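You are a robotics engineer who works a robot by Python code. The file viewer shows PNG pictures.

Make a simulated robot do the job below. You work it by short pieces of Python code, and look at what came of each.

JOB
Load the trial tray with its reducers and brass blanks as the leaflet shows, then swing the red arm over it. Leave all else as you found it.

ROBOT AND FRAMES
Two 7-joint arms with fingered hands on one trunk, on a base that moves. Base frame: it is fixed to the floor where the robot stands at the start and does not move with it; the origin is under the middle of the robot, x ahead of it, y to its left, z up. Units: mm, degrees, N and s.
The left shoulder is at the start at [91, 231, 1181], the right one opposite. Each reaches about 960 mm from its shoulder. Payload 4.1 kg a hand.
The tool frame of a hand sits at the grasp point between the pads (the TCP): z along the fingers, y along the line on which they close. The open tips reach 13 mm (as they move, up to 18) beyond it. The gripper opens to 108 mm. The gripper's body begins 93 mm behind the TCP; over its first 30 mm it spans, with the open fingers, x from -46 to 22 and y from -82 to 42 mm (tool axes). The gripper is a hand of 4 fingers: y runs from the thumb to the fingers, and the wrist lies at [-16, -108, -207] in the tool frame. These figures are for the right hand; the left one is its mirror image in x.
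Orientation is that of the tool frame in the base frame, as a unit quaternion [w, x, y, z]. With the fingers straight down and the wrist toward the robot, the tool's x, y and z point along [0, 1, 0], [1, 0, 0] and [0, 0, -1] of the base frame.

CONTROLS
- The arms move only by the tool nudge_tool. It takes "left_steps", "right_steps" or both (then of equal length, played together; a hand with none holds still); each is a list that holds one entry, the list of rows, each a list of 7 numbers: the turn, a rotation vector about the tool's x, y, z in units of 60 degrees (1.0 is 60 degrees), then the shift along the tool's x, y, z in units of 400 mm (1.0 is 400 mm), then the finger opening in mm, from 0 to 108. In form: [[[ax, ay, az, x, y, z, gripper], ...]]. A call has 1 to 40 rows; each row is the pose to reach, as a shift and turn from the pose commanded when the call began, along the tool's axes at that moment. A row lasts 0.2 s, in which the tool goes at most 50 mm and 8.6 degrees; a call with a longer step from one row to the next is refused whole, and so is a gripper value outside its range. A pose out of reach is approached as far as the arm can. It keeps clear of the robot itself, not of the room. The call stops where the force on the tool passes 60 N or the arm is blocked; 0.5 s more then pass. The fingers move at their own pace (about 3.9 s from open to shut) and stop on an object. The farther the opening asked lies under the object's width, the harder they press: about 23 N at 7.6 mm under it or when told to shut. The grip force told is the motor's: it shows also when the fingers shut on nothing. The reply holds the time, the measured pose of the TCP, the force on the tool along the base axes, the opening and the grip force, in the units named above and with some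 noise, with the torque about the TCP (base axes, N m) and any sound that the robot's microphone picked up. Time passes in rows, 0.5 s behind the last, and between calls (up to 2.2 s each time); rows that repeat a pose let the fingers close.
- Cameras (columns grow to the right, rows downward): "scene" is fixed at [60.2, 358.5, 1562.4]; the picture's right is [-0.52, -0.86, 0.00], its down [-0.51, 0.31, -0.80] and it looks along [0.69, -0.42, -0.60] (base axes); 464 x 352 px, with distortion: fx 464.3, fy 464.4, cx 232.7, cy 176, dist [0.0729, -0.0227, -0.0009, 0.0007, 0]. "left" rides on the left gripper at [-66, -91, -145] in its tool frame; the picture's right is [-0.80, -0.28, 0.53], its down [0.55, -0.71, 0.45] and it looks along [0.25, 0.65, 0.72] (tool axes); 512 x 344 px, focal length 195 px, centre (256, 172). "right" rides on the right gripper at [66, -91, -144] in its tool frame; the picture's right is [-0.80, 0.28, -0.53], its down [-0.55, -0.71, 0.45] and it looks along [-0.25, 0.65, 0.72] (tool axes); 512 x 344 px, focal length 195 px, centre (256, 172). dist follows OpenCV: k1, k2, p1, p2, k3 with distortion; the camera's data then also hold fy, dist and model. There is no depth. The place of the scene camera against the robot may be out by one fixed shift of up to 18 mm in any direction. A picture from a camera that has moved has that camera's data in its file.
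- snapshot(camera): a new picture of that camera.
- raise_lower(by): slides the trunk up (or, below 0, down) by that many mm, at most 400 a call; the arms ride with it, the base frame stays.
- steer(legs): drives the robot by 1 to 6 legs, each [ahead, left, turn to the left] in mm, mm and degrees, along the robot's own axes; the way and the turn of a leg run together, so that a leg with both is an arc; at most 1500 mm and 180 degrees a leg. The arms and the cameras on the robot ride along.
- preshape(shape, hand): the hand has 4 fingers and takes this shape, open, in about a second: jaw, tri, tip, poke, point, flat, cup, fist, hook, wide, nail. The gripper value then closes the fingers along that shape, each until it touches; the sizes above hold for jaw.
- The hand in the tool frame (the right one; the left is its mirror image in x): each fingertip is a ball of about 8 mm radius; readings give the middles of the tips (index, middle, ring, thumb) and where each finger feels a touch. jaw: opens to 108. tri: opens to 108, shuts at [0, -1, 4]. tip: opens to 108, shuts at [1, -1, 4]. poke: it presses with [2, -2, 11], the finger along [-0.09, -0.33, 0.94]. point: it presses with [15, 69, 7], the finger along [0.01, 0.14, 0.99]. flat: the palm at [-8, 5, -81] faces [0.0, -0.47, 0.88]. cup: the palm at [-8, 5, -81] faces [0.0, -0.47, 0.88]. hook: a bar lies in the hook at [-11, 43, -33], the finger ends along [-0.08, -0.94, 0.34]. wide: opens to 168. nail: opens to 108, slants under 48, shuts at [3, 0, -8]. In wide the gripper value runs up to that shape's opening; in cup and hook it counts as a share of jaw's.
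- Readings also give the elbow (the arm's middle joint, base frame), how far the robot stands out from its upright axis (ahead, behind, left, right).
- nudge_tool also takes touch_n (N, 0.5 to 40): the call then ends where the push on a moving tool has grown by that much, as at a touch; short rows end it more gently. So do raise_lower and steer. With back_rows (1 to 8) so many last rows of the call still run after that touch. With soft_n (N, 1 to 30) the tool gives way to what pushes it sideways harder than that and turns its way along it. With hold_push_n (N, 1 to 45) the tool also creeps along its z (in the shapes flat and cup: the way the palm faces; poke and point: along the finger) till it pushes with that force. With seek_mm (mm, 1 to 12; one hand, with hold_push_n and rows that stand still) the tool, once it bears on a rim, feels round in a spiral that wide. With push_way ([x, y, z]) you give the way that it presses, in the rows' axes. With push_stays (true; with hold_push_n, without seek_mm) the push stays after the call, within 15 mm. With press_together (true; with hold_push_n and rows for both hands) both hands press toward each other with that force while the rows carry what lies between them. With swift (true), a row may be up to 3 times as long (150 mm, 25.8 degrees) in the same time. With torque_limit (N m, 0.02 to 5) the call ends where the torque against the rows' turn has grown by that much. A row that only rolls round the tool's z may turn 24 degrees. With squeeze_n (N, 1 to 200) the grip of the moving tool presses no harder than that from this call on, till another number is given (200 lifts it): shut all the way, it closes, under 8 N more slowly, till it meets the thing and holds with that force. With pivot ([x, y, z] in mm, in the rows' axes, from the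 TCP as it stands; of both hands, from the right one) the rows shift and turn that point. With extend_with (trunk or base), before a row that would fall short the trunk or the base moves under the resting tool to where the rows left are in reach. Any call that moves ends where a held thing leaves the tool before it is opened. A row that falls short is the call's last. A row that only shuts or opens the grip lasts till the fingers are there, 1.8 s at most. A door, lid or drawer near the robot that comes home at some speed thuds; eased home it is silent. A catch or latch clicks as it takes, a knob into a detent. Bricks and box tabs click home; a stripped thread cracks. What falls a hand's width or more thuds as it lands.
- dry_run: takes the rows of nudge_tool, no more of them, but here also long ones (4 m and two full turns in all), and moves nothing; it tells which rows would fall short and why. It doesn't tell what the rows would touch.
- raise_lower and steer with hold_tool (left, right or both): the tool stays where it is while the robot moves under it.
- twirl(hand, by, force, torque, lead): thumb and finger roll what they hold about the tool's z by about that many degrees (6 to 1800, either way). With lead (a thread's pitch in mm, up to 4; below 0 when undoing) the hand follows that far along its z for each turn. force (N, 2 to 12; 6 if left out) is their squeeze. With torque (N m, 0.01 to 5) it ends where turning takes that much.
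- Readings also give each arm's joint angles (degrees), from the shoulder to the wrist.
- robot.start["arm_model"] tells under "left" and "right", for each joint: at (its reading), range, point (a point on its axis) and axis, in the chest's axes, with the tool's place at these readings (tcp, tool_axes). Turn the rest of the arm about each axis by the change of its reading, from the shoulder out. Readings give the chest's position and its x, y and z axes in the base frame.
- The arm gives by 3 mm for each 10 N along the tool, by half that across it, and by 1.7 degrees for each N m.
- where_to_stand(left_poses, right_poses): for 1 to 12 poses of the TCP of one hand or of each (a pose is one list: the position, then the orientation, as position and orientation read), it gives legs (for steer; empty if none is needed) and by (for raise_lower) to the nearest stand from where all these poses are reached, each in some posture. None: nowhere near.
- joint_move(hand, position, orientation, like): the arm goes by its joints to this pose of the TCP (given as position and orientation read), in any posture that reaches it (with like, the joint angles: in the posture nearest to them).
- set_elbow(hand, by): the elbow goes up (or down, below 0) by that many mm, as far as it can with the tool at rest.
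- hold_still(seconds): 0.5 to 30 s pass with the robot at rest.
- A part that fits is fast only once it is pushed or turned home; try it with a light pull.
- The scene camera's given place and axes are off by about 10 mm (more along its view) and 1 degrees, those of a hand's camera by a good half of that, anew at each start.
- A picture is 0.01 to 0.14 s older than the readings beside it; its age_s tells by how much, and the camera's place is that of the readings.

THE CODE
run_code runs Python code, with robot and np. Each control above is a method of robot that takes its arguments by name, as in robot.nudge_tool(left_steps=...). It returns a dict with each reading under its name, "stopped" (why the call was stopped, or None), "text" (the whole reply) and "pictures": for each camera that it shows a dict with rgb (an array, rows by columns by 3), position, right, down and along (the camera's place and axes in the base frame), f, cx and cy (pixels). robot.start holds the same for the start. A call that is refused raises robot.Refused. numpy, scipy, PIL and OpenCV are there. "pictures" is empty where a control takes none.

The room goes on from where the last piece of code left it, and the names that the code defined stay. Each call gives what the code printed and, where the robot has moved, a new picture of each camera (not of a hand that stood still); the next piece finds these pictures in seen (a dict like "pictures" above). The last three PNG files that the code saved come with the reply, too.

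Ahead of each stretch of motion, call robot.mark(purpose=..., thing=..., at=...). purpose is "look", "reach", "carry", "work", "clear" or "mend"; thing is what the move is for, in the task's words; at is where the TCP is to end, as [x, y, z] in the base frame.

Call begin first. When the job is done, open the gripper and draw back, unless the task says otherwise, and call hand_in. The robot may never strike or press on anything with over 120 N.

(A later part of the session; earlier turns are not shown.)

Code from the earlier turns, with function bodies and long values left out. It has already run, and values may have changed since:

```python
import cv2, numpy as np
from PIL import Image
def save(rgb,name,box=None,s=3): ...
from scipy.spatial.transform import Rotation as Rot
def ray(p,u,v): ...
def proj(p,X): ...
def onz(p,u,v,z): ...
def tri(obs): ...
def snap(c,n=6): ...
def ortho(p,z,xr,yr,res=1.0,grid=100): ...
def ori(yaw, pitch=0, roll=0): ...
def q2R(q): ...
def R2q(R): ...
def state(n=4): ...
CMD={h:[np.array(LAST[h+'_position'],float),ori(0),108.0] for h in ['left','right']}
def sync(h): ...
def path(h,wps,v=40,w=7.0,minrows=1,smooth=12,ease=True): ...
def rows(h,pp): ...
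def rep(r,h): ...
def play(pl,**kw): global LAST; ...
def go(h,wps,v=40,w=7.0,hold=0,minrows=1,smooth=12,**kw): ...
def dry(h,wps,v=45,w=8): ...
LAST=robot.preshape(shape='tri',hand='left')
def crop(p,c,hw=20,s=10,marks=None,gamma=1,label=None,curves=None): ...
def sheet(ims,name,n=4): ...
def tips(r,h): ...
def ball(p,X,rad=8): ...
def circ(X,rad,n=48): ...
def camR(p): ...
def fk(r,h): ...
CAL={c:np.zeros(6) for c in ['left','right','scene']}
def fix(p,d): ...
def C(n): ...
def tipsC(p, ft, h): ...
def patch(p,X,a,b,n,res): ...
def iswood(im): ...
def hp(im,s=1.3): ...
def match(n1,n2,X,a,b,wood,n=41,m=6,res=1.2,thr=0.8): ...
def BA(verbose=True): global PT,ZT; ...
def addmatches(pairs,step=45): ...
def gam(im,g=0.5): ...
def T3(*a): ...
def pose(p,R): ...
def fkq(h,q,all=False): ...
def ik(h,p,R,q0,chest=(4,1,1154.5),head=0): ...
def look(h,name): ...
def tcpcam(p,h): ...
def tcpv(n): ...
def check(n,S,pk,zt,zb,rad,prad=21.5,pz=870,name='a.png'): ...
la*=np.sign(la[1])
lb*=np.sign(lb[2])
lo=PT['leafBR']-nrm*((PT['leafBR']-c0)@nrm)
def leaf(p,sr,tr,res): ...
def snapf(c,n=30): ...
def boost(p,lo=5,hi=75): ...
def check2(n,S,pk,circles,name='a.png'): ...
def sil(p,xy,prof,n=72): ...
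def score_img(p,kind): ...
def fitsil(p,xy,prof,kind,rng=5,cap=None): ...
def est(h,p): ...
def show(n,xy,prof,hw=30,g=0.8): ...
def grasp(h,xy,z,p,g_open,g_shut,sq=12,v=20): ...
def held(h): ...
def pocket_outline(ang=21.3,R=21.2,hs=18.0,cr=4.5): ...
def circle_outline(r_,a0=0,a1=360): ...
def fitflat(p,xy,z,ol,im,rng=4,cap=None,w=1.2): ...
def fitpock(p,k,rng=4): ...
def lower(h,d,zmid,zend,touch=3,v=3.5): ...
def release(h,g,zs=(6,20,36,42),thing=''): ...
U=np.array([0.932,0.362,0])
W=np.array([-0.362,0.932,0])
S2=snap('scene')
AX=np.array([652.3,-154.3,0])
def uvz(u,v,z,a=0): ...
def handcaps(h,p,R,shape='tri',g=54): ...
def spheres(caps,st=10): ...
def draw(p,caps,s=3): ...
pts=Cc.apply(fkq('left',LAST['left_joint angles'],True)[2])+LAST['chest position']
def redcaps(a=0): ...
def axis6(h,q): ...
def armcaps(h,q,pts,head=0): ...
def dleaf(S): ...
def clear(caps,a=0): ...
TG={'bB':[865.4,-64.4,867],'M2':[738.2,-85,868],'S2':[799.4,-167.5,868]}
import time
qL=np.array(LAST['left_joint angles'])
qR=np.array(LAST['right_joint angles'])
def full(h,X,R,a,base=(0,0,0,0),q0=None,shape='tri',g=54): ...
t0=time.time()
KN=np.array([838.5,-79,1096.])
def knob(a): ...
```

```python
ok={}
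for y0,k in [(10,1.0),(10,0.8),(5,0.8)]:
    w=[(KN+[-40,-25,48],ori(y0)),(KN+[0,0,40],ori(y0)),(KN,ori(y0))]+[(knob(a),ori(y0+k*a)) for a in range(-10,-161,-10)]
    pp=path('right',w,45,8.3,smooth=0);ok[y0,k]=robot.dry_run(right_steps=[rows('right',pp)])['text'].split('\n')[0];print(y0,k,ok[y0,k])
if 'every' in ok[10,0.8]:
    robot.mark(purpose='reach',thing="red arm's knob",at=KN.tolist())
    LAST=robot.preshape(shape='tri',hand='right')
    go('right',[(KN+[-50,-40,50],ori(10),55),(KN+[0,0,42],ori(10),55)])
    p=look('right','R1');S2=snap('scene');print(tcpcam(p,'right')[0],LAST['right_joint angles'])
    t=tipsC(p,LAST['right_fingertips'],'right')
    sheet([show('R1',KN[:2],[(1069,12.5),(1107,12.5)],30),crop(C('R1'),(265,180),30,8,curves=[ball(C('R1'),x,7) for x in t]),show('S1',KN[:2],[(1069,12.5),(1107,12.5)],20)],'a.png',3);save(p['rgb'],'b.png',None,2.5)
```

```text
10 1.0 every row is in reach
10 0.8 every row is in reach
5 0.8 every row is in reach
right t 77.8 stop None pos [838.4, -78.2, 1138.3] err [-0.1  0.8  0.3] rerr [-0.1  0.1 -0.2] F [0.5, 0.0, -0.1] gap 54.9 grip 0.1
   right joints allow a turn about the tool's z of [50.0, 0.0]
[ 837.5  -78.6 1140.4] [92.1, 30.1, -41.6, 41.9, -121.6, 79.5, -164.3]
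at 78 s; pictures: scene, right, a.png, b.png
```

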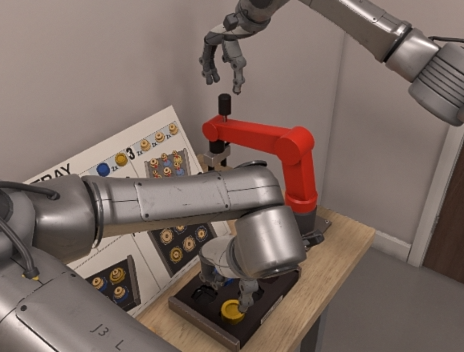

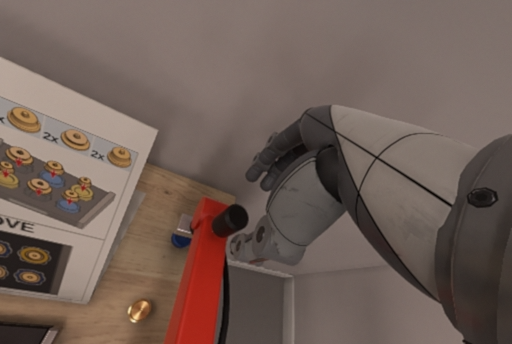

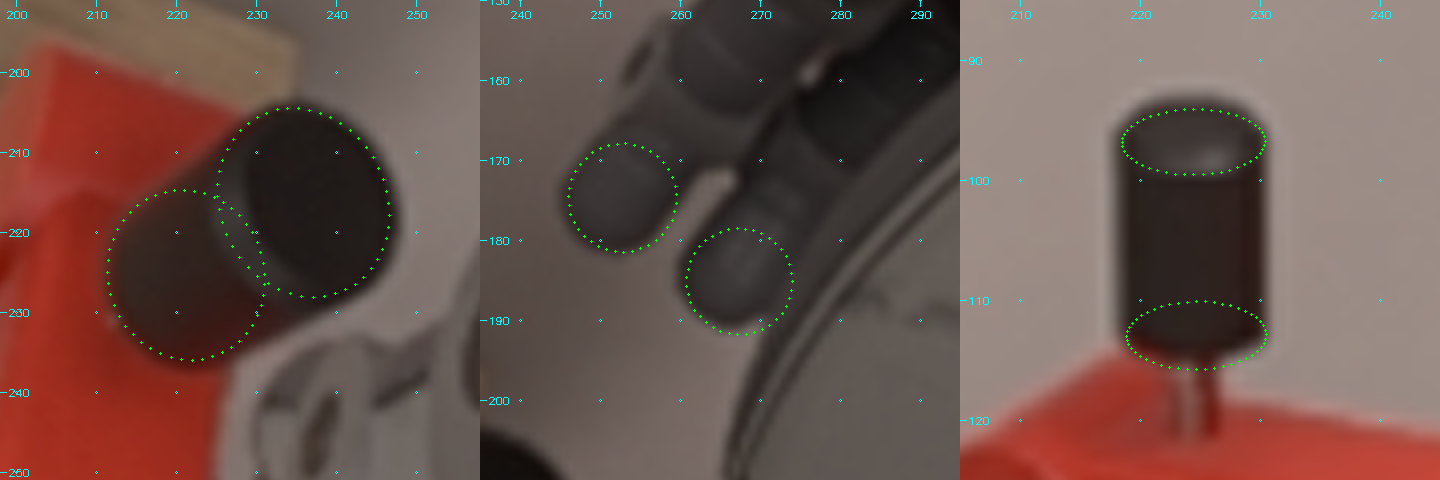

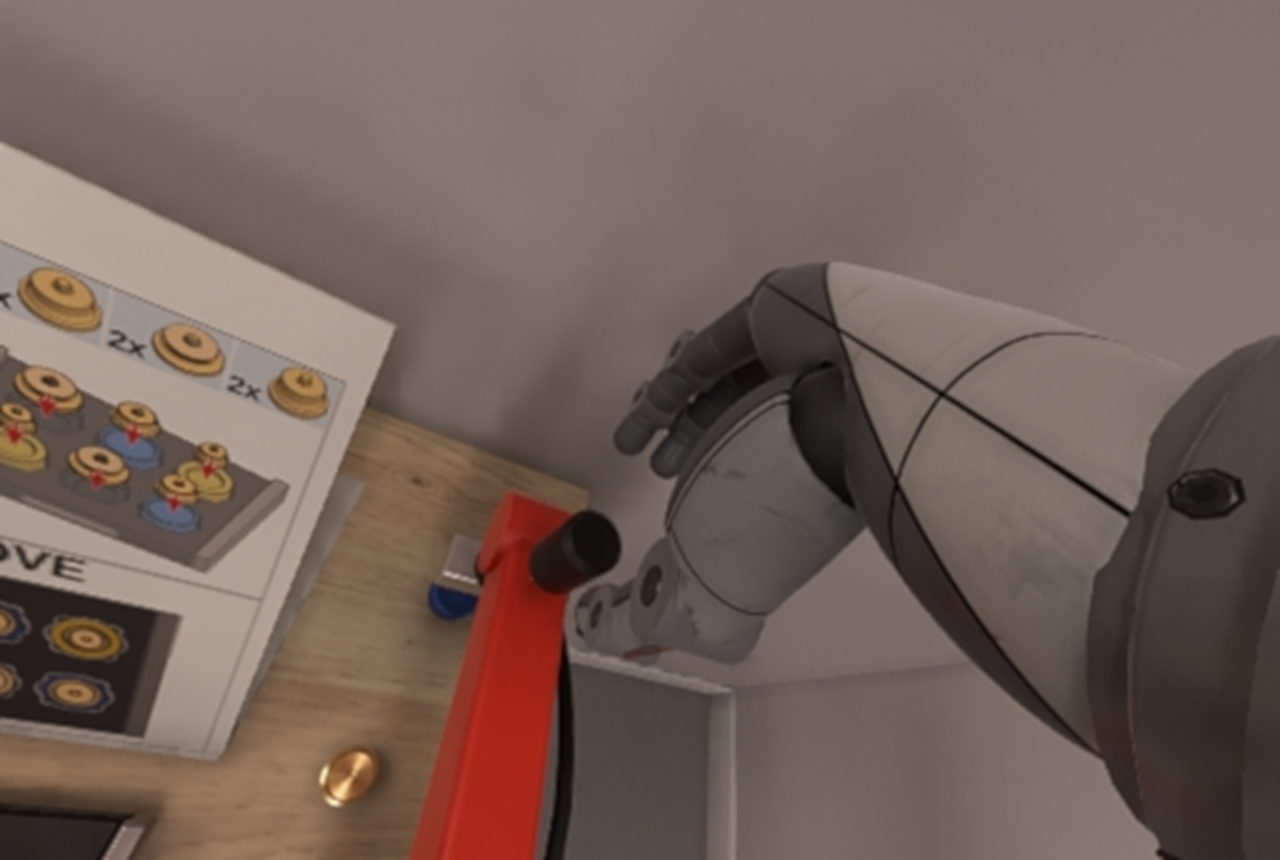

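```python
KN=np.array([838.7,-79.5,1092.])
pp=path('right',[(KN,None,48)],v=25);pp+=[(KN,ori(10),12)]*2
play({'right':pp},squeeze_n=15);print(held('right'))
robot.mark(purpose='work',thing='red arm, aside from the blue reducer',at=knob(-20).tolist())
r=play({'right':[(knob(a),ori(10+a),12) for a in np.arange(-1.25,-20.1,-1.25)]},touch_n=6)
print(r['right_moment'],r['right_fingertips'])
```

```text
right t 80.6 stop None pos [837.8, -79.6, 1093.3] err [-0.9 -0.1  1.3] rerr [-0.1  0.1 -0.2] F [0.8, -0.6, 0.4] gap 21.8 grip 15.4
   right_mean force [-0.5, -0.22, 0.12]
   right_touch [[6.6, 11.5, 4.3], [-6.4, 10.8, 4.5], None, [-1.2, -14.2, 3.1]]
   right joints allow a turn about the tool's z of [60.0, 0.0]
(array([ 0.7, -0.8]), np.float64(13.58393951224867))
right t 81.6 stop stopped in row 3 (right hand): the force on the tool changed by as much as was asked; the commanded pose now lies on the row's line, as far along as the tool got pos [838.2, -79.9, 1093.8] err [-14.8  67.9   1.8] rerr [ 0.1  0.2 18.3] F [-1.4, 0.8, -0.2] gap 19.8 grip 14.5
   right_touch [[6.5, 10.1, 4.0], [-6.4, 10.8, 3.8], None, [-0.3, -15.1, 2.6]]
   right joints allow a turn about the tool's z of [60.0, -10.0]
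   stopped in row 3 (right hand) the force on the tool changed by as much as was asked; the commanded pose now lies on the row's line, as far along as the tool got
[0.03, -0.04, 0.06] [[8.8, 15.7, 4.4], [-9.7, 15.9, 3.6], [-27.1, -4.3, -71.5], [-0.9, -20.1, 3.2]]
at 82 s; pictures: scene, right
```

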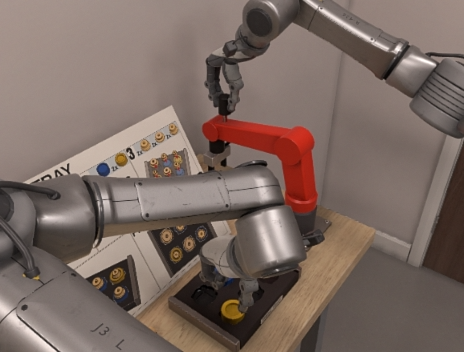

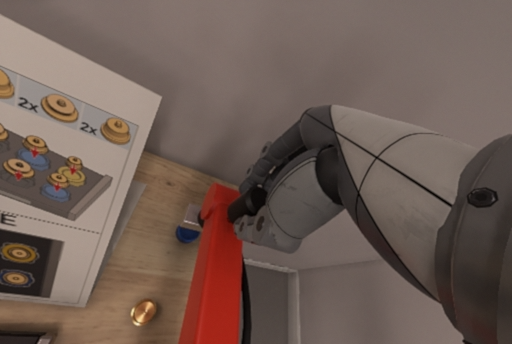

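```python
print('red-leaf',[(a,int(dleaf(spheres(redcaps(a))).min())) for a in range(0,95,3)])
for a in (0,10,14,16):
    for k,X in TG.items():
        for h in ('left','right'):
            print(a,k,h,[(y,c) for y in range(-75,200,15) for c in [int(clear(handcaps(h,X,ori(y),g=52 if k=='bB' else 42),a).min())] if c>-15])
for a in (0,15):
  for roll in (10,20,30,40):
    print('roll',a,roll,ori(21,0,roll).apply([0,0,-1])@W,[(y,int(clear(handcaps('right',TG['bB'],ori(y,0,roll),'tip',52),a).min())) for y in range(-15,120,15)])
```

```text
red-leaf [(0, 71), (3, 60), (6, 48), (9, 36), (12, 24), (15, 12), (18, 1), (21, -10), (24, -19), (27, -24), (30, -25), (33, -25), (36, -21), (39, -20), (42, -20), (45, -19), (48, -18), (51, -19), (54, -14), (57, -7), (60, -6), (63, 2), (66, 11), (69, 20), (72, 30), (75, 39), (78, 49), (81, 59), (84, 70), (87, 80), (90, 90), (93, 101)]
0 bB left []
0 bB right []
0 M2 left [(-75, 15), (-60, 24), (-45, 26), (-30, 15), (-15, -6)]
0 M2 right [(-75, -4), (-60, 17), (-45, 8), (-30, -8)]
0 S2 left [(45, -6), (60, 14), (75, 33), (90, 40), (105, 42), (120, 42), (135, 43), (150, 43), (165, 15), (180, -14)]
0 S2 right [(45, -8), (60, 16), (75, 35), (90, 31), (105, 30), (120, 33), (135, 32), (150, 27), (165, 17), (180, -1)]
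10 bB left []
10 bB right []
10 M2 left [(-75, 3), (-60, 7), (-45, 10), (-30, 10), (-15, -9)]
10 M2 right [(-75, -4), (-60, 10), (-45, 5), (-30, -11)]
10 S2 left [(45, -2), (60, 18), (75, 37), (90, 51), (105, 53), (120, 52), (135, 54), (150, 48), (165, 45), (180, 25), (195, -3)]
10 S2 right [(45, -4), (60, 20), (75, 46), (90, 57), (105, 53), (120, 51), (135, 49), (150, 47), (165, 44), (180, 36), (195, 17)]
14 bB left [(180, -14)]
14 bB right []
14 M2 left [(-75, -5), (-60, 0), (-45, 3), (-30, 4), (-15, -10), (120, -10), (135, -7), (150, -9)]
14 M2 right [(-75, -4), (-60, 5), (-45, 1), (-30, -12), (105, -8), (120, -8), (135, -13)]
14 S2 left [(45, 0), (60, 20), (75, 38), (90, 56), (105, 53), (120, 52), (135, 55), (150, 48), (165, 45), (180, 41), (195, 12)]
14 S2 right [(45, -3), (60, 21), (75, 48), (90, 63), (105, 63), (120, 61), (135, 56), (150, 53), (165, 50), (180, 46), (195, 30)]
16 bB left [(180, -9)]
16 bB right [(60, -11)]
16 M2 left [(-75, -11), (-60, -2), (-45, 0), (-30, 1), (-15, -10), (120, -7), (135, -3), (150, -5)]
16 M2 right [(-75, -4), (-60, 2), (-45, -1), (-30, -13), (105, -4), (120, -4), (135, -8)]
16 S2 left [(45, 0), (60, 20), (75, 39), (90, 56), (105, 53), (120, 52), (135, 55), (150, 48), (165, 45), (180, 48), (195, 20)]
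16 S2 right [(45, -3), (60, 22), (75, 49), (90, 66), (105, 66), (120, 65), (135, 58), (150, 53), (165, 50), (180, 46), (195, 36)]
roll 0 10 -0.1736179898395602 [(-15, -58), (0, -67), (15, -45), (30, -38), (45, -36), (60, -29), (75, -31), (90, -25), (105, -24)]
roll 0 20 -0.3419606849127873 [(-15, -65), (0, -41), (15, -39), (30, -39), (45, -23), (60, -17), (75, -13), (90, -12), (105, -9)]
roll 0 30 -0.4999130776153953 [(-15, -48), (0, -33), (15, -39), (30, -19), (45, -12), (60, -5), (75, -5), (90, -3), (105, -15)]
roll 0 40 -0.642675864422883 [(-15, -23), (0, -34), (15, -14), (30, -3), (45, 0), (60, 3), (75, 4), (90, -6), (105, -42)]
roll 15 10 -0.1736179898395602 [(-15, -57), (0, -39), (15, -39), (30, -35), (45, -14), (60, 0), (75, -6), (90, -14), (105, -22)]
roll 15 20 -0.3419606849127873 [(-15, -45), (0, -42), (15, -35), (30, -12), (45, 12), (60, 13), (75, 6), (90, -1), (105, -9)]
roll 15 30 -0.4999130776153953 [(-15, -38), (0, -31), (15, -8), (30, 16), (45, 30), (60, 23), (75, 16), (90, 10), (105, -15)]
roll 15 40 -0.642675864422883 [(-15, -31), (0, -7), (15, 18), (30, 37), (45, 31), (60, 25), (75, 18), (90, -6), (105, -42)]
at 82 s; pictures: none, as the robot has not moved
```

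```python
print(CMD['right'][0],(CMD['right'][1]*ori(10).inv()).as_rotvec(degrees=True))
CMD['right'][0]=knob(-0.3);CMD['right'][1]=ori(8.5)
robot.mark(purpose='work',thing='red arm, aside from the blue reducer',at=knob(4).tolist())
r=play({'right':[(knob(a),ori(8.5),12) for a in np.arange(0.5,4.1,0.7)]},touch_n=6)
print(r['right_moment'],r['right_fingertips'],r['right_joint angles'])
def redang(p): 
    d=np.array(p)[:2]-AX[:2];e=KN[:2]-AX[:2];return np.degrees(np.arctan2(d[1],d[0])-np.arctan2(e[1],e[0]))
print(redang(r['right_position']))
```

```text
[ 838.2  -79.9 1093.8] [ 0.1  0.2 -1.7]
right t 83.3 stop None pos [832.4, -68.9, 1093.8] err [-0.6 -2.2  1.8] rerr [ 0.1  0.2 -0.6] F [1.0, -0.8, 1.6] gap 19.7 grip 14.8
   right_touch [[7.1, 11.6, 3.9], [-5.6, 11.7, 4.7], None, [0.0, -14.0, 3.6]]
   right joints allow a turn about the tool's z of [60.0, -10.0]
[0.01, -0.06, 0.14] [[10.4, 16.1, 3.6], [-9.7, 15.9, 3.6], [-27.1, -4.3, -71.5], [-0.9, -20.1, 3.2]] [88.3, 30.3, -44.4, 47.5, -122.7, 77.9, -157.7]
3.50444240162818
at 83 s; pictures: scene, right
```

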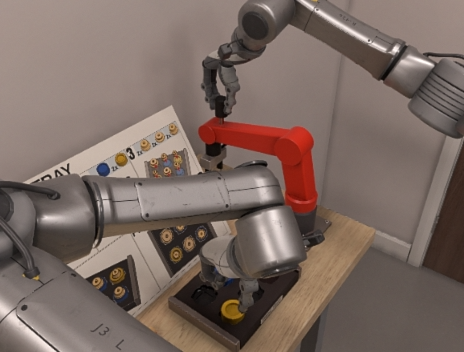

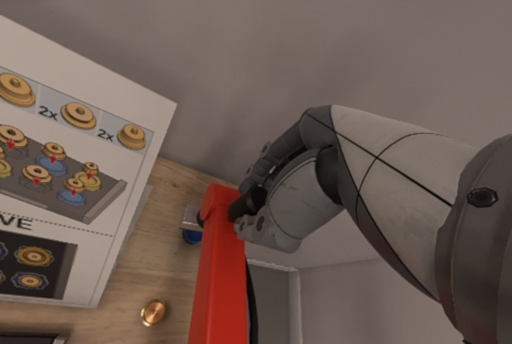

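```python
addmatches([('L5','L4'),('L11','L3'),('L11','L2'),('L14','L1'),('L14','L11')],35);BA()
def rect(p,X,half=28,res=0.14):
    """virtual camera looking at X, upright; mm scale"""
    X=np.array(X,float);d=X-p['position'];d/=np.linalg.norm(d);a=np.cross(d,[0,0,1]);a/=np.linalg.norm(a);b=np.cross(d,a)
    g=np.arange(-half,half,res);A,B=np.meshgrid(g,g);uv=proj(p,X+A.reshape(-1,1)*a+B.reshape(-1,1)*b).astype(np.float32)
    im=cv2.remap(p['rgb'],uv[:,0].reshape(A.shape),uv[:,1].reshape(A.shape),cv2.INTER_CUBIC)
    D=np.linalg.norm(X-p['position'])
    return dict(rgb=im,position=p['position'],right=a,down=b,along=d,f=D/res,cx=half/res,cy=half/res)
def showr(p,xy,prof,half=28,g=1,label=''):
    q=rect(p,[*xy,np.mean([z for z,_ in prof])],half,half/200);im=gam(q['rgb'],g).copy()
    for z,r_ in prof:
        for m in proj(q,circ([*xy,z],r_,36)): cv2.circle(im,(int(round(m[0])),int(round(m[1]))),1,(0,255,0),-1)
    cv2.putText(im,label+' el %d'%np.degrees(np.arcsin(-q['along'][2])),(5,15),0,0.5,(255,255,255));return im[:400,:400]
BL={'M1':[435.5,364],'L1':[481,465],'L2':[574,551],'S1':[560,231]}
PM=[(847.6,15.3),(858,15.3),(866,12)];PL=[(847.6,19.5),(858,19.5),(866,15.5)]
ims=[showr(C(n),BL['M1'],PM,label='M1 '+n) for n in ('L1','L4','L11','L0')]+[showr(C(n),BL['L1'],PL,label='L1 '+n) for n in ('L1','L3','L4','L11')]+[showr(C(n),TG['M2'][:2],PM,label='M2 '+n) for n in ('L6','L7')]+[showr(C(n),BL['L2'],PL,label='L2 '+n) for n in ('L11','L14')]
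sheet(ims,'a.png',4)
```

```text
L5 L4 14 0; L11 L3 11 0; L11 L2 14 0; L14 L1 0 0; L14 L11 0 0; n 265 rms 0.22 ZT 847.6 +- 1.5
left [1.08, 0.76, -7.92, 0.03, -0.02, 0.03] [0.84, 0.67, 1.04, 0.12, 0.13, 0.11]
right [5.57, 4.58, 0.79, -0.15, 0.06, 0.18] [1.67, 1.67, 2.36, 0.31, 0.31, 0.21]
scene [-7.29, 4.35, 13.06, 0.35, -0.21, 0.02] [2.89, 2.76, 1.79, 0.21, 0.22, 0.18]
at 83 s; pictures: a.png
```

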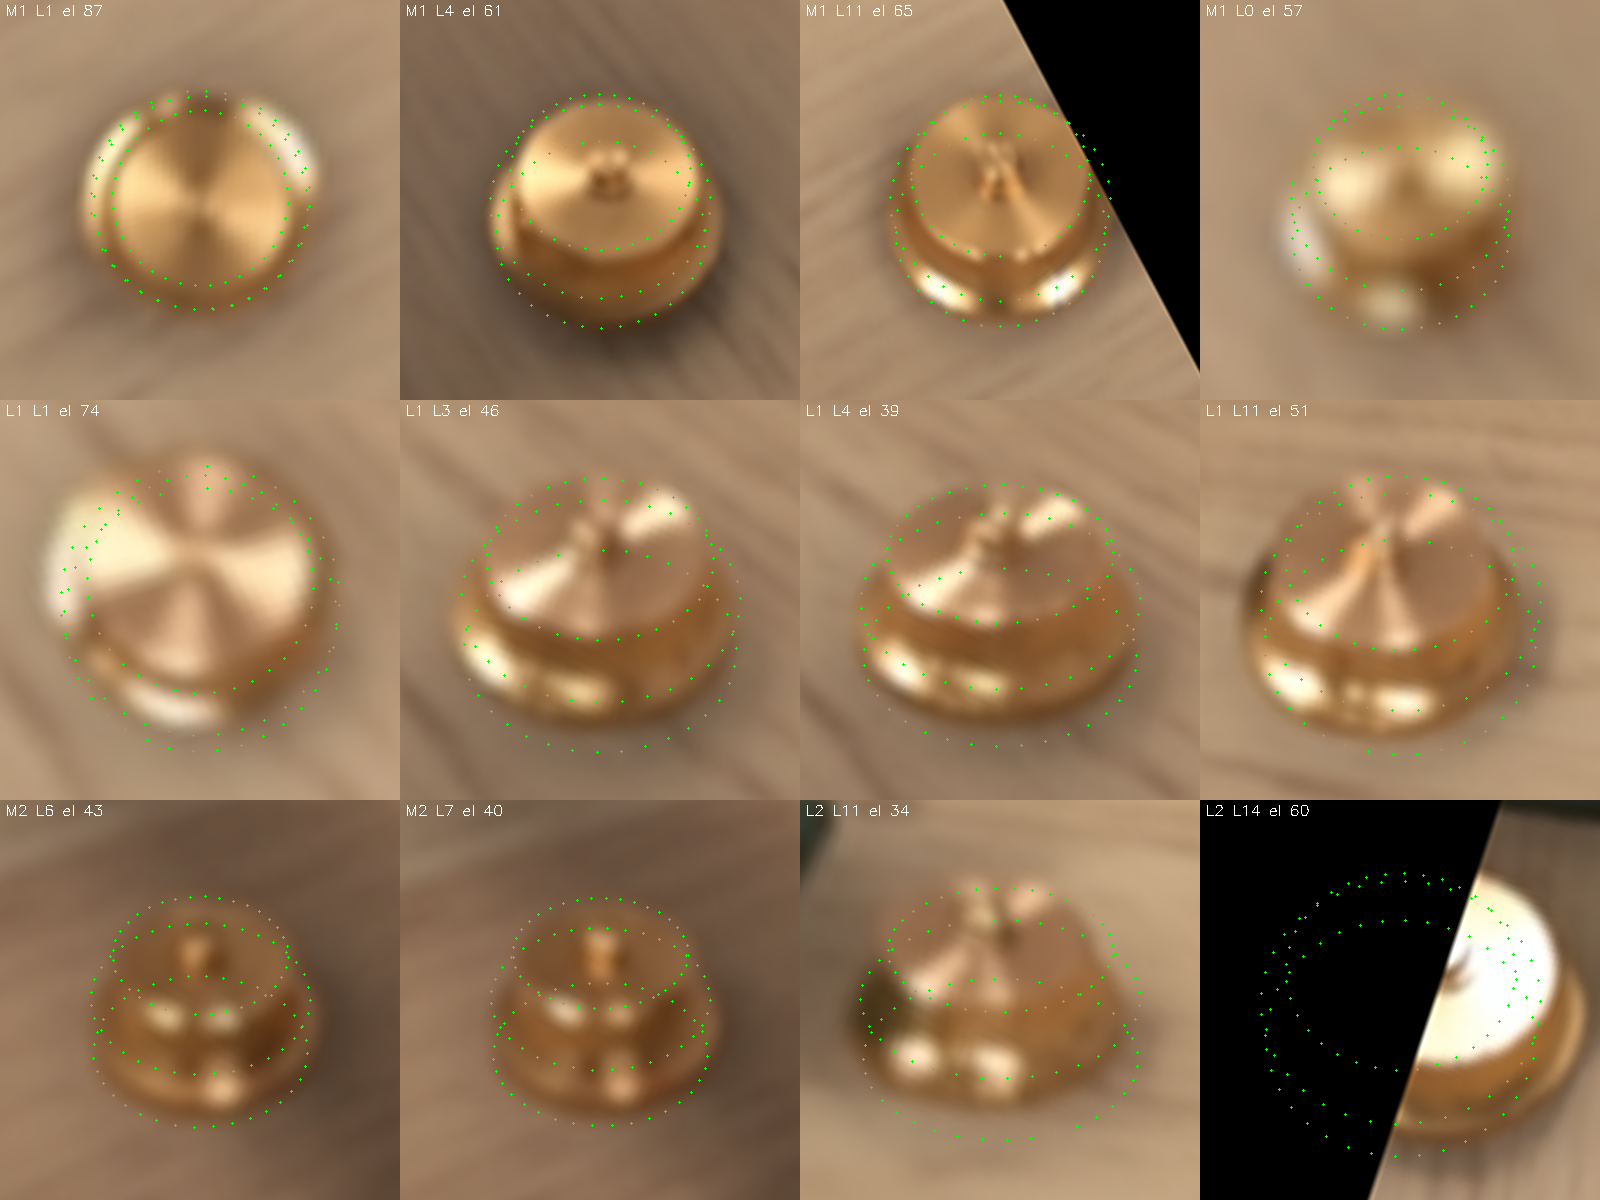

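```python
PM=[(847.6,16),(853.6,16),(863.5,12.5)];PL=[(847.6,20),(853.6,20),(863.5,16)];PS=[(847.6,12),(853.6,12),(863.5,8.7)]
for nm,pr in [('M2',PM),('S2',PS)]:
    print(nm,[fitsil(C(n),TG[nm][:2],pr,'brass',8).round(1).tolist() for n in ('S1','L0','L6','L9','L12','R1' if nm=='M2' else 'R0')])
def nowcaps(h,shape='tri'):
    Cc=Rot.from_matrix(np.array(LAST['chest axes']).T);q=LAST[h+'_joint angles'];pts=Cc.apply(fkq(h,q,True)[2])+LAST['chest position']
    return handcaps(h,*CMD[h][:2],shape,LAST[h+'_finger_gap'])+armcaps(h,q,pts,LAST['robot x, y, heading'][2])
def dcaps(A,B):
    S=spheres(A,15);Q=spheres(B,15);return (np.linalg.norm(S[:,None,:3]-Q[None,:,:3],axis=2)-S[:,None,3]-Q[None,:,3]).min()
def sim(h,wps,a,shape='tri',v=40,w=7,smooth=12,chest=None,head=None,q=None,pr=True):
    q=np.array(LAST[h+'_joint angles']) if q is None else q;o=nowcaps('left' if h=='right' else 'right');ch=np.array(LAST['chest position']) if chest is None else np.array(chest);hd=LAST['robot x, y, heading'][2] if head is None else head
    for p,R,g in path(h,wps,v,w,smooth=smooth):
        q,e,mg,pts=ik(h,p,R,q,ch,hd);hc=handcaps(h,p,R,shape,max(g,25));ac=armcaps(h,q,pts,hd)
        print(p.round(),'e',round(e),'mg',round(mg),'hand',clear(hc,a).round(),'arm',clear(ac,a).round(),'other',round(dcaps(hc+ac,o)))
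    return q
M2=np.array([738.5,-85.])
w=[([600,50,925],ori(-30),48),([690,-35,905],ori(-38)),([*M2,890],ori(-38)),([*M2,864.5],ori(-38))]
print(sim('left',w,3.5));dry('left',w)
```

```text
M2 [[738.8, -85.2], [739.4, -85.2], [739.6, -86.0], [739.8, -86.0], [740.8, -85.4], [740.0, -88.8]]
S2 [[800.2, -168.3], [803.4, -169.9], [801.2, -168.7], [801.2, -168.5], [801.8, -168.3], [802.6, -168.5]]
[525.  91. 929.] e 0 mg 21 hand [200. 113. 334.] arm [247. 262. 326.] other 221
[541.  82. 928.] e 0 mg 24 hand [183. 103. 323.] arm [242. 250. 324.] other 208
[557.  73. 927.] e 0 mg 28 hand [166.  93. 314.] arm [237. 241. 324.] other 194
[574.  64. 927.] e 0 mg 32 hand [150.  83. 305.] arm [231. 220. 325.] other 180
[590.  55. 925.] e 0 mg 36 hand [135.  74. 293.] arm [227. 195. 311.] other 166
[611.  39. 922.] e 0 mg 42 hand [113.  61. 278.] arm [212. 168. 284.] other 148
[638.  14. 917.] e 0 mg 39 hand [ 87.  45. 262.] arm [182. 144. 262.] other 123
[666. -12. 910.] e 0 mg 29 hand [ 63.  29. 246.] arm [148. 118. 238.] other 102
[693. -39. 903.] e 0 mg 20 hand [ 37.  20. 230.] arm [115.  92. 217.] other 90
[719. -65. 895.] e 0 mg 14 hand [ 18.  32. 215.] arm [ 82.  73. 202.] other 83
[738. -85. 878.] e 0 mg 9 hand [ 14.  36. 205.] arm [ 56.  54. 193.] other 82
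[738. -85. 864.] e 0 mg 8 hand [ 23.  34. 205.] arm [ 54.  47. 193.] other 87
[  87.    24.5  -89.7   57.4  -91.1   39.3 -163.6]
every row is in reach
left fingertips at the last pose, as now bent (base frame): [[761.0, -112.0, 860.0], [772.0, -97.0, 860.0], [749.0, -57.0, 925.0], [713.0, -60.0, 862.0]]
at 83 s; pictures: scene
```

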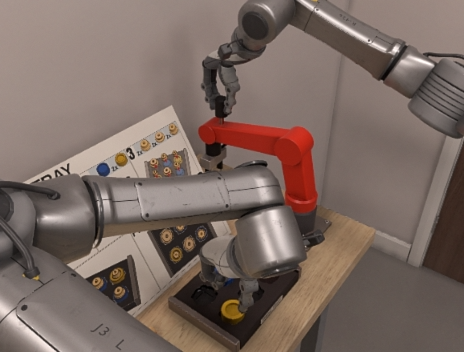

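```python
M2=np.array([739.6,-85.7])
robot.mark(purpose='reach',thing='medium brass blank',at=[*M2,864.5])
go('left',[([600,45,922],ori(-30),44),([690,-42,903],ori(-38)),([730,-78,885],ori(-38))],v=35,smooth=8)
p=look('left','L18');xy=fitsil(C('L18'),M2,PM,'brass',cap=25);print(xy,tcpcam(p,'left')[0],LAST['left_joint angles'])
sheet([showr(C('L18'),xy,PM,g=0.7)],'a.png',1);save(p['rgb'],'b.png',None,2.5)
```

```text
left t 86.2 stop None pos [730.5, -77.5, 885.7] err [0.5 0.5 0.7] rerr [ 0.3 -0.   0.2] F [-0.5, -0.2, 0.4] gap 44.1 grip 0.1
   left joints allow a turn about the tool's z of [0.0, -100.0]
[738.4 -86.1] [729.9 -76.7 885.4] [88.9, 27.7, -88.5, 63.0, -93.7, 41.6, -159.7]
at 86 s; pictures: scene, left, a.png, b.png
```

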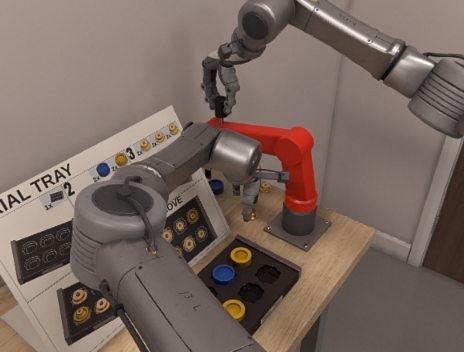

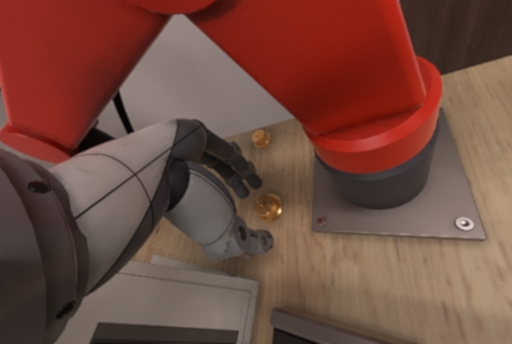

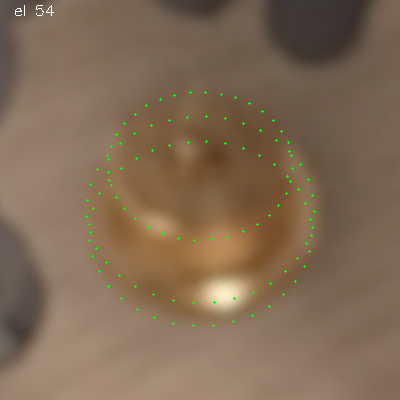

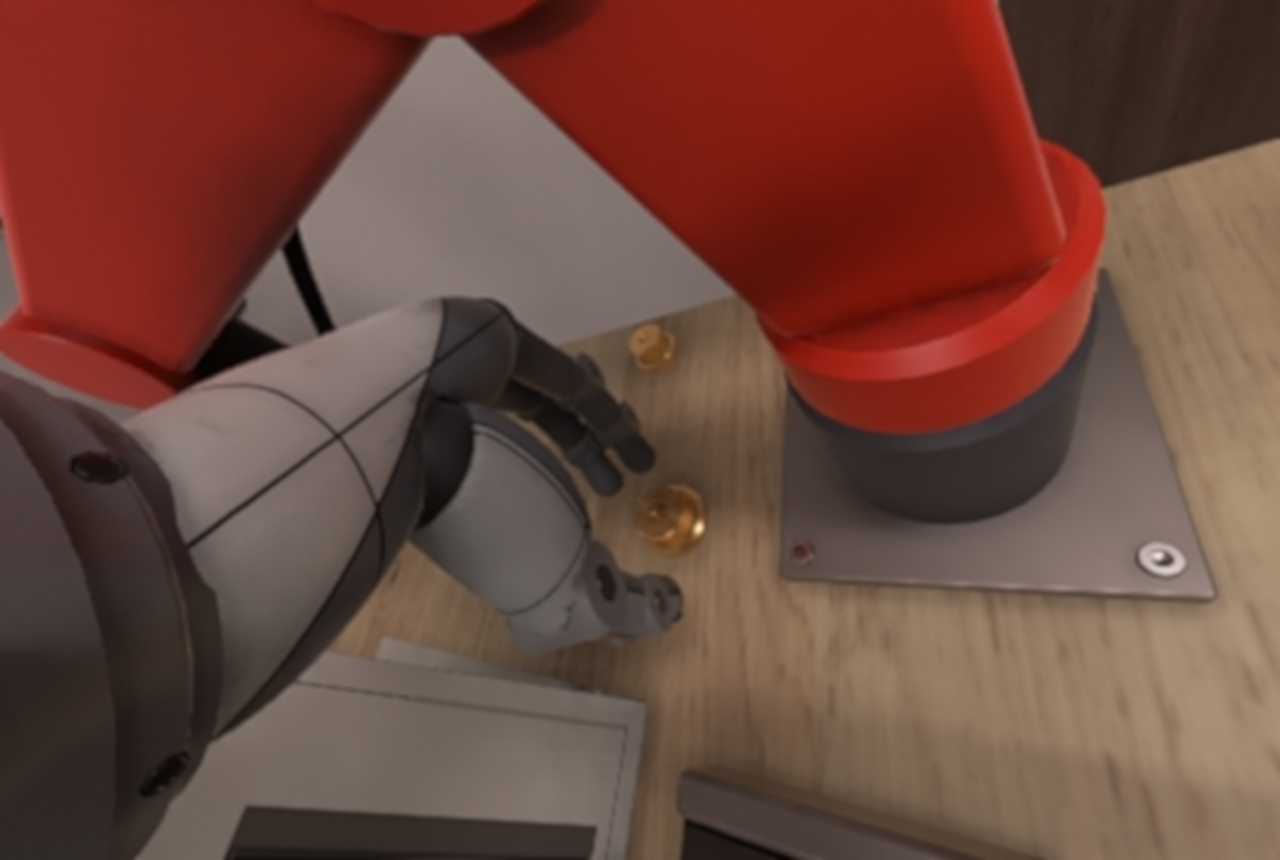

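```python
r=go('left',[([738.7,-87.4,881],None),([738.7,-87.4,863.8],None)],v=5,smooth=0,touch_n=3)
if not r['stopped']:
    go('left',[(CMD['left'][0],None,10)],hold=1,squeeze_n=10);print(held('left'),LAST['left_fingertips'])
p=look('left','L19');print(tcpcam(p,'left')[0])
sheet([showr(C('L19'),tcpcam(p,'left')[0][:2],PM,g=0.7)],'a.png',1)
```

```text
left t 88.3 stop None pos [739.0, -85.3, 865.3] err [0.3 2.1 1.5] rerr [ 0.1 -0.1  0.4] F [-0.1, -0.1, -0.6] gap 44.1 grip 0.1
   left joints allow a turn about the tool's z of [0.0, -90.0]
left t 90.0 stop None pos [739.6, -85.6, 865.5] err [0.9 1.8 1.7] rerr [ 0.1 -0.1  0.4] F [0.1, 0.5, 2.3] gap 20.1 grip 9.6
   left_mean force [0.05, 0.11, 0.82]
   left_touch [[-6.8, 12.3, 4.9], [5.6, 14.5, 11.5], None, [-1.3, -12.0, 3.3]]
   left joints allow a turn about the tool's z of [0.0, -90.0]
(array([1.5, 1.4]), np.float64(13.706919091553894)) [[-8.8, 16.9, 4.1], [9.6, 17.0, 4.6], [26.4, -7.3, -66.7], [-0.3, -18.8, 3.1]]
[739.9 -85.8 864.6]
at 90 s; pictures: scene, left, a.png
```

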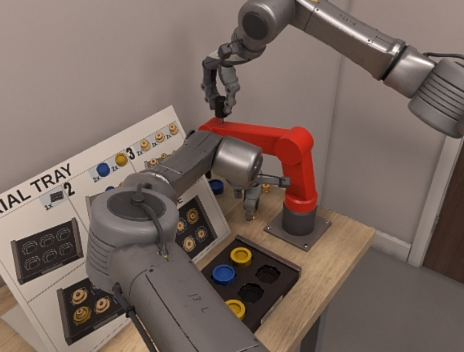

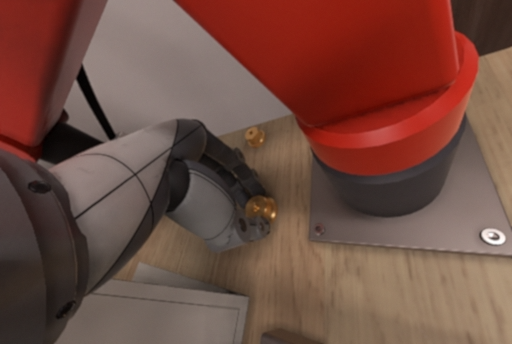

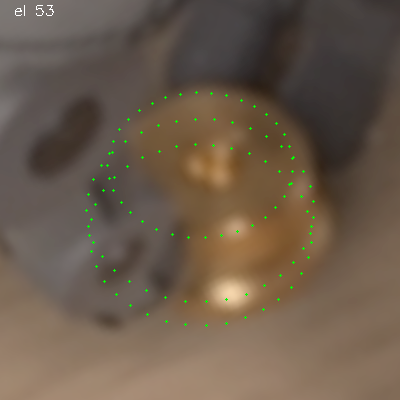

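```python
robot.mark(purpose='carry',thing='medium brass blank',at=[520,190,935])
go('left',[([737,-86,882],None),([700,-50,903],ori(-38)),([610,40,925],ori(-30)),([520,190,935],ori(-5))],v=35,smooth=5)
p=look('left','L20');t=tcpcam(p,'left')[0];print(t,held('left'))
def up(pr,dz): return [(z+dz,r_) for z,r_ in pr]
S2=snap('scene')
sheet([showr(C('L20'),t[:2],up(PM,t[2]-865.2),g=0.7),showr(fix(S2,CAL['scene']),t[:2],up(PM,t[2]-865.2),g=0.7)],'a.png',2)
for k in (0,0.5,1):
    print(robot.dry_run(right_steps=[rows('right',[(knob(a),ori(8.5+k*(a-4)),12) for a in np.arange(6,45,4)])])['text'].split('\n')[0])
```

```text
left t 93.1 stop None pos [520.8, 193.0, 935.2] err [0.8 3.  0.2] rerr [-0.1 -0.2  0.1] F [-0.5, -0.2, -0.3] gap 19.0 grip 9.7
   left_touch [[-7.4, 12.6, 3.9], [5.7, 15.1, 12.3], None, [-0.9, -12.3, 3.9]]
   left joints allow a turn about the tool's z of [30.0, -310.0]
[520.8 192.  935. ] (array([1.5, 1.6]), np.float64(14.123315834276994))
every row is in reach
every row is in reach
right hand would fall short: row 7, 8, 9, 10 (row 7: joint 7 at its end (1 is at the shoulder); short by 4.0 mm and 1.0 degrees; another posture of the arm reaches the last pose; with extend_with the robot looks for a place from which the rows are in reach)
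at 93 s; pictures: scene, left, a.png
```

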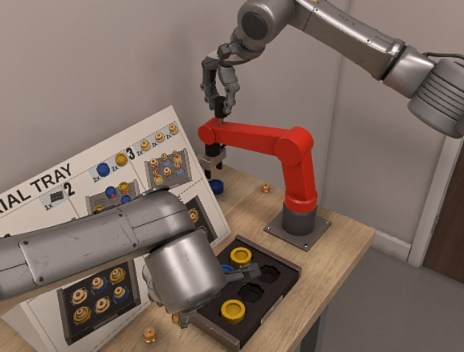

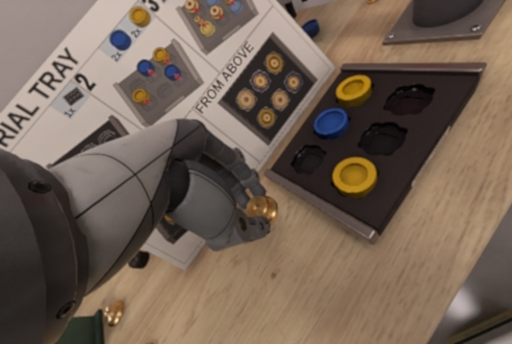

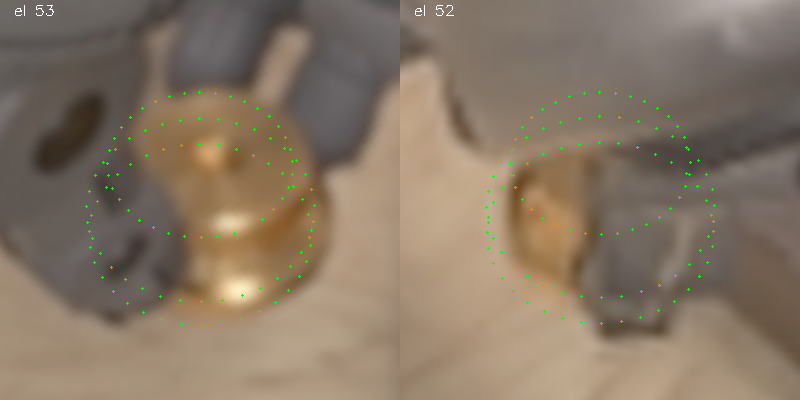

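```python
robot.mark(purpose='work',thing='red arm, aside from the blue reducer',at=knob(18).tolist())
r=play({'right':[(knob(a),ori(8.5+0.5*(a-4)),12) for a in np.linspace(5.4,18,10)]},touch_n=5)
print(redang(r['right_position']))
p=look('right','R2');S3=snap('scene');look('left','L21')
save(p['rgb'],'a.png',(40,60,320,320),4)
sheet([crop(S3,(185,140),50,6),crop(C('L21'),(285,40),50,6)],'b.png',2)
```

```text
right t 95.6 stop None pos [806.8, -24.9, 1093.9] err [0.3 0.7 1.9] rerr [ 0.  -0.3 -0.7] F [0.4, -1.4, 1.5] gap 20.2 grip 15.1
   right_touch [[7.2, 11.3, 4.4], [-7.8, 12.1, 4.6], None, [-2.1, -15.2, 2.7]]
   right joints allow a turn about the tool's z of [70.0, -10.0]
18.082558939077458
at 96 s; pictures: scene, right, a.png, b.png
```

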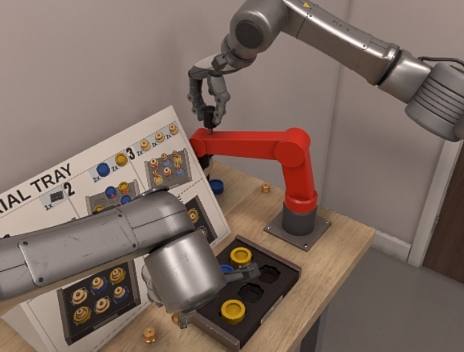

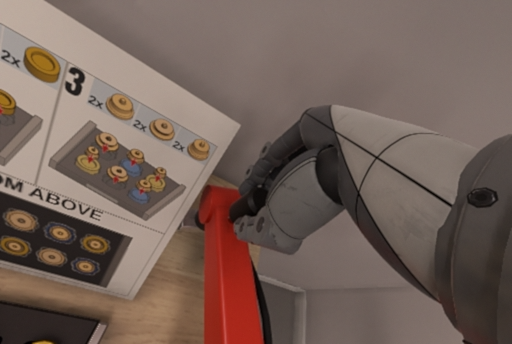

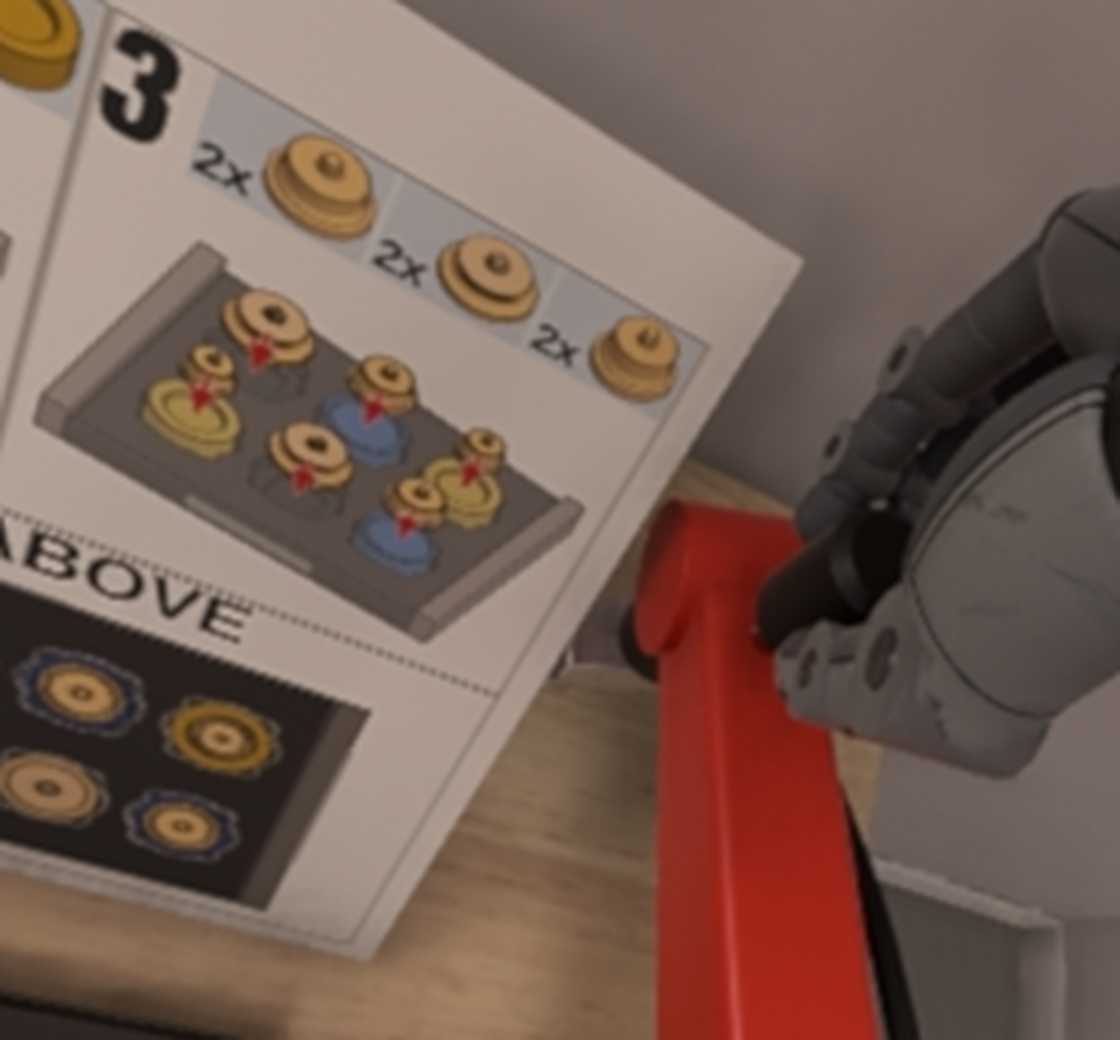

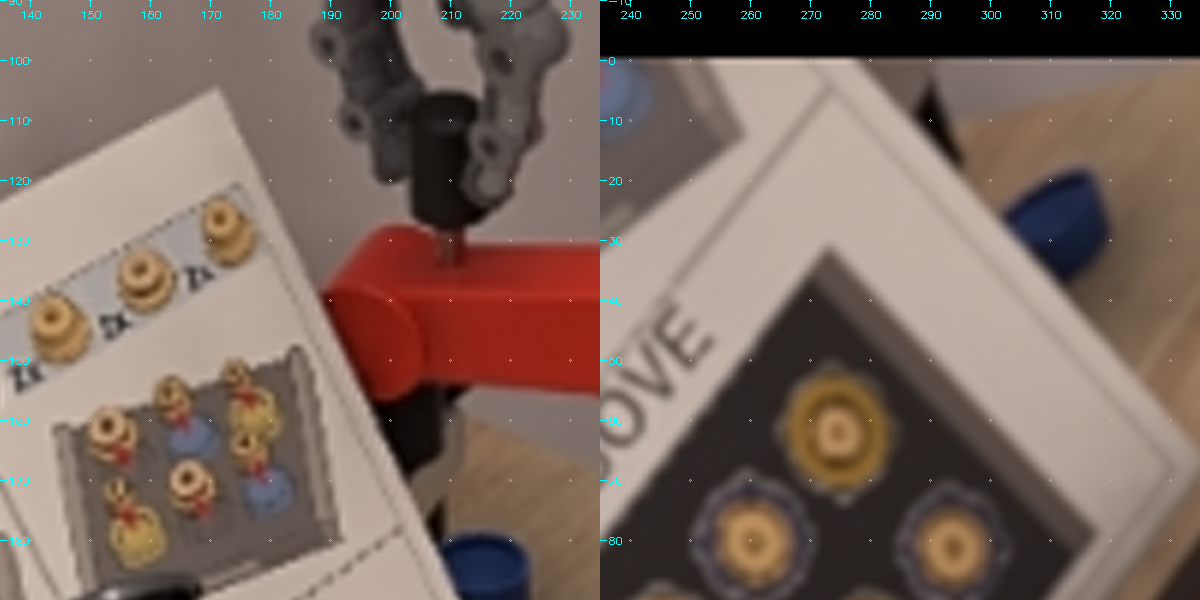

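```python
r=play({'right':[(knob(a),ori(8.5+0.5*(a-4)),12) for a in np.linspace(18.6,22.5,7)]},touch_n=3)
print(redang(r['right_position']))
p=look('right','R3');S4=snap('scene');look('left','L22')
save(p['rgb'],'a.png',(40,60,320,320),4)
sheet([crop(S4,(185,140),50,6),crop(C('L22'),(285,40),50,6)],'b.png',2)
```

```text
right t 97.5 stop None pos [797.2, -13.7, 1094.5] err [1.3 0.2 2.5] rerr [ 0.1  0.1 -0.8] F [2.0, -2.1, 0.4] gap 20.6 grip 14.3
   right_touch [[6.4, 10.8, 4.2], [-6.4, 13.2, 4.3], None, [-2.4, -13.3, 3.0]]
   right joints allow a turn about the tool's z of [70.0, -10.0]
22.272139286130333
at 98 s; pictures: scene, right, a.png, b.png
```

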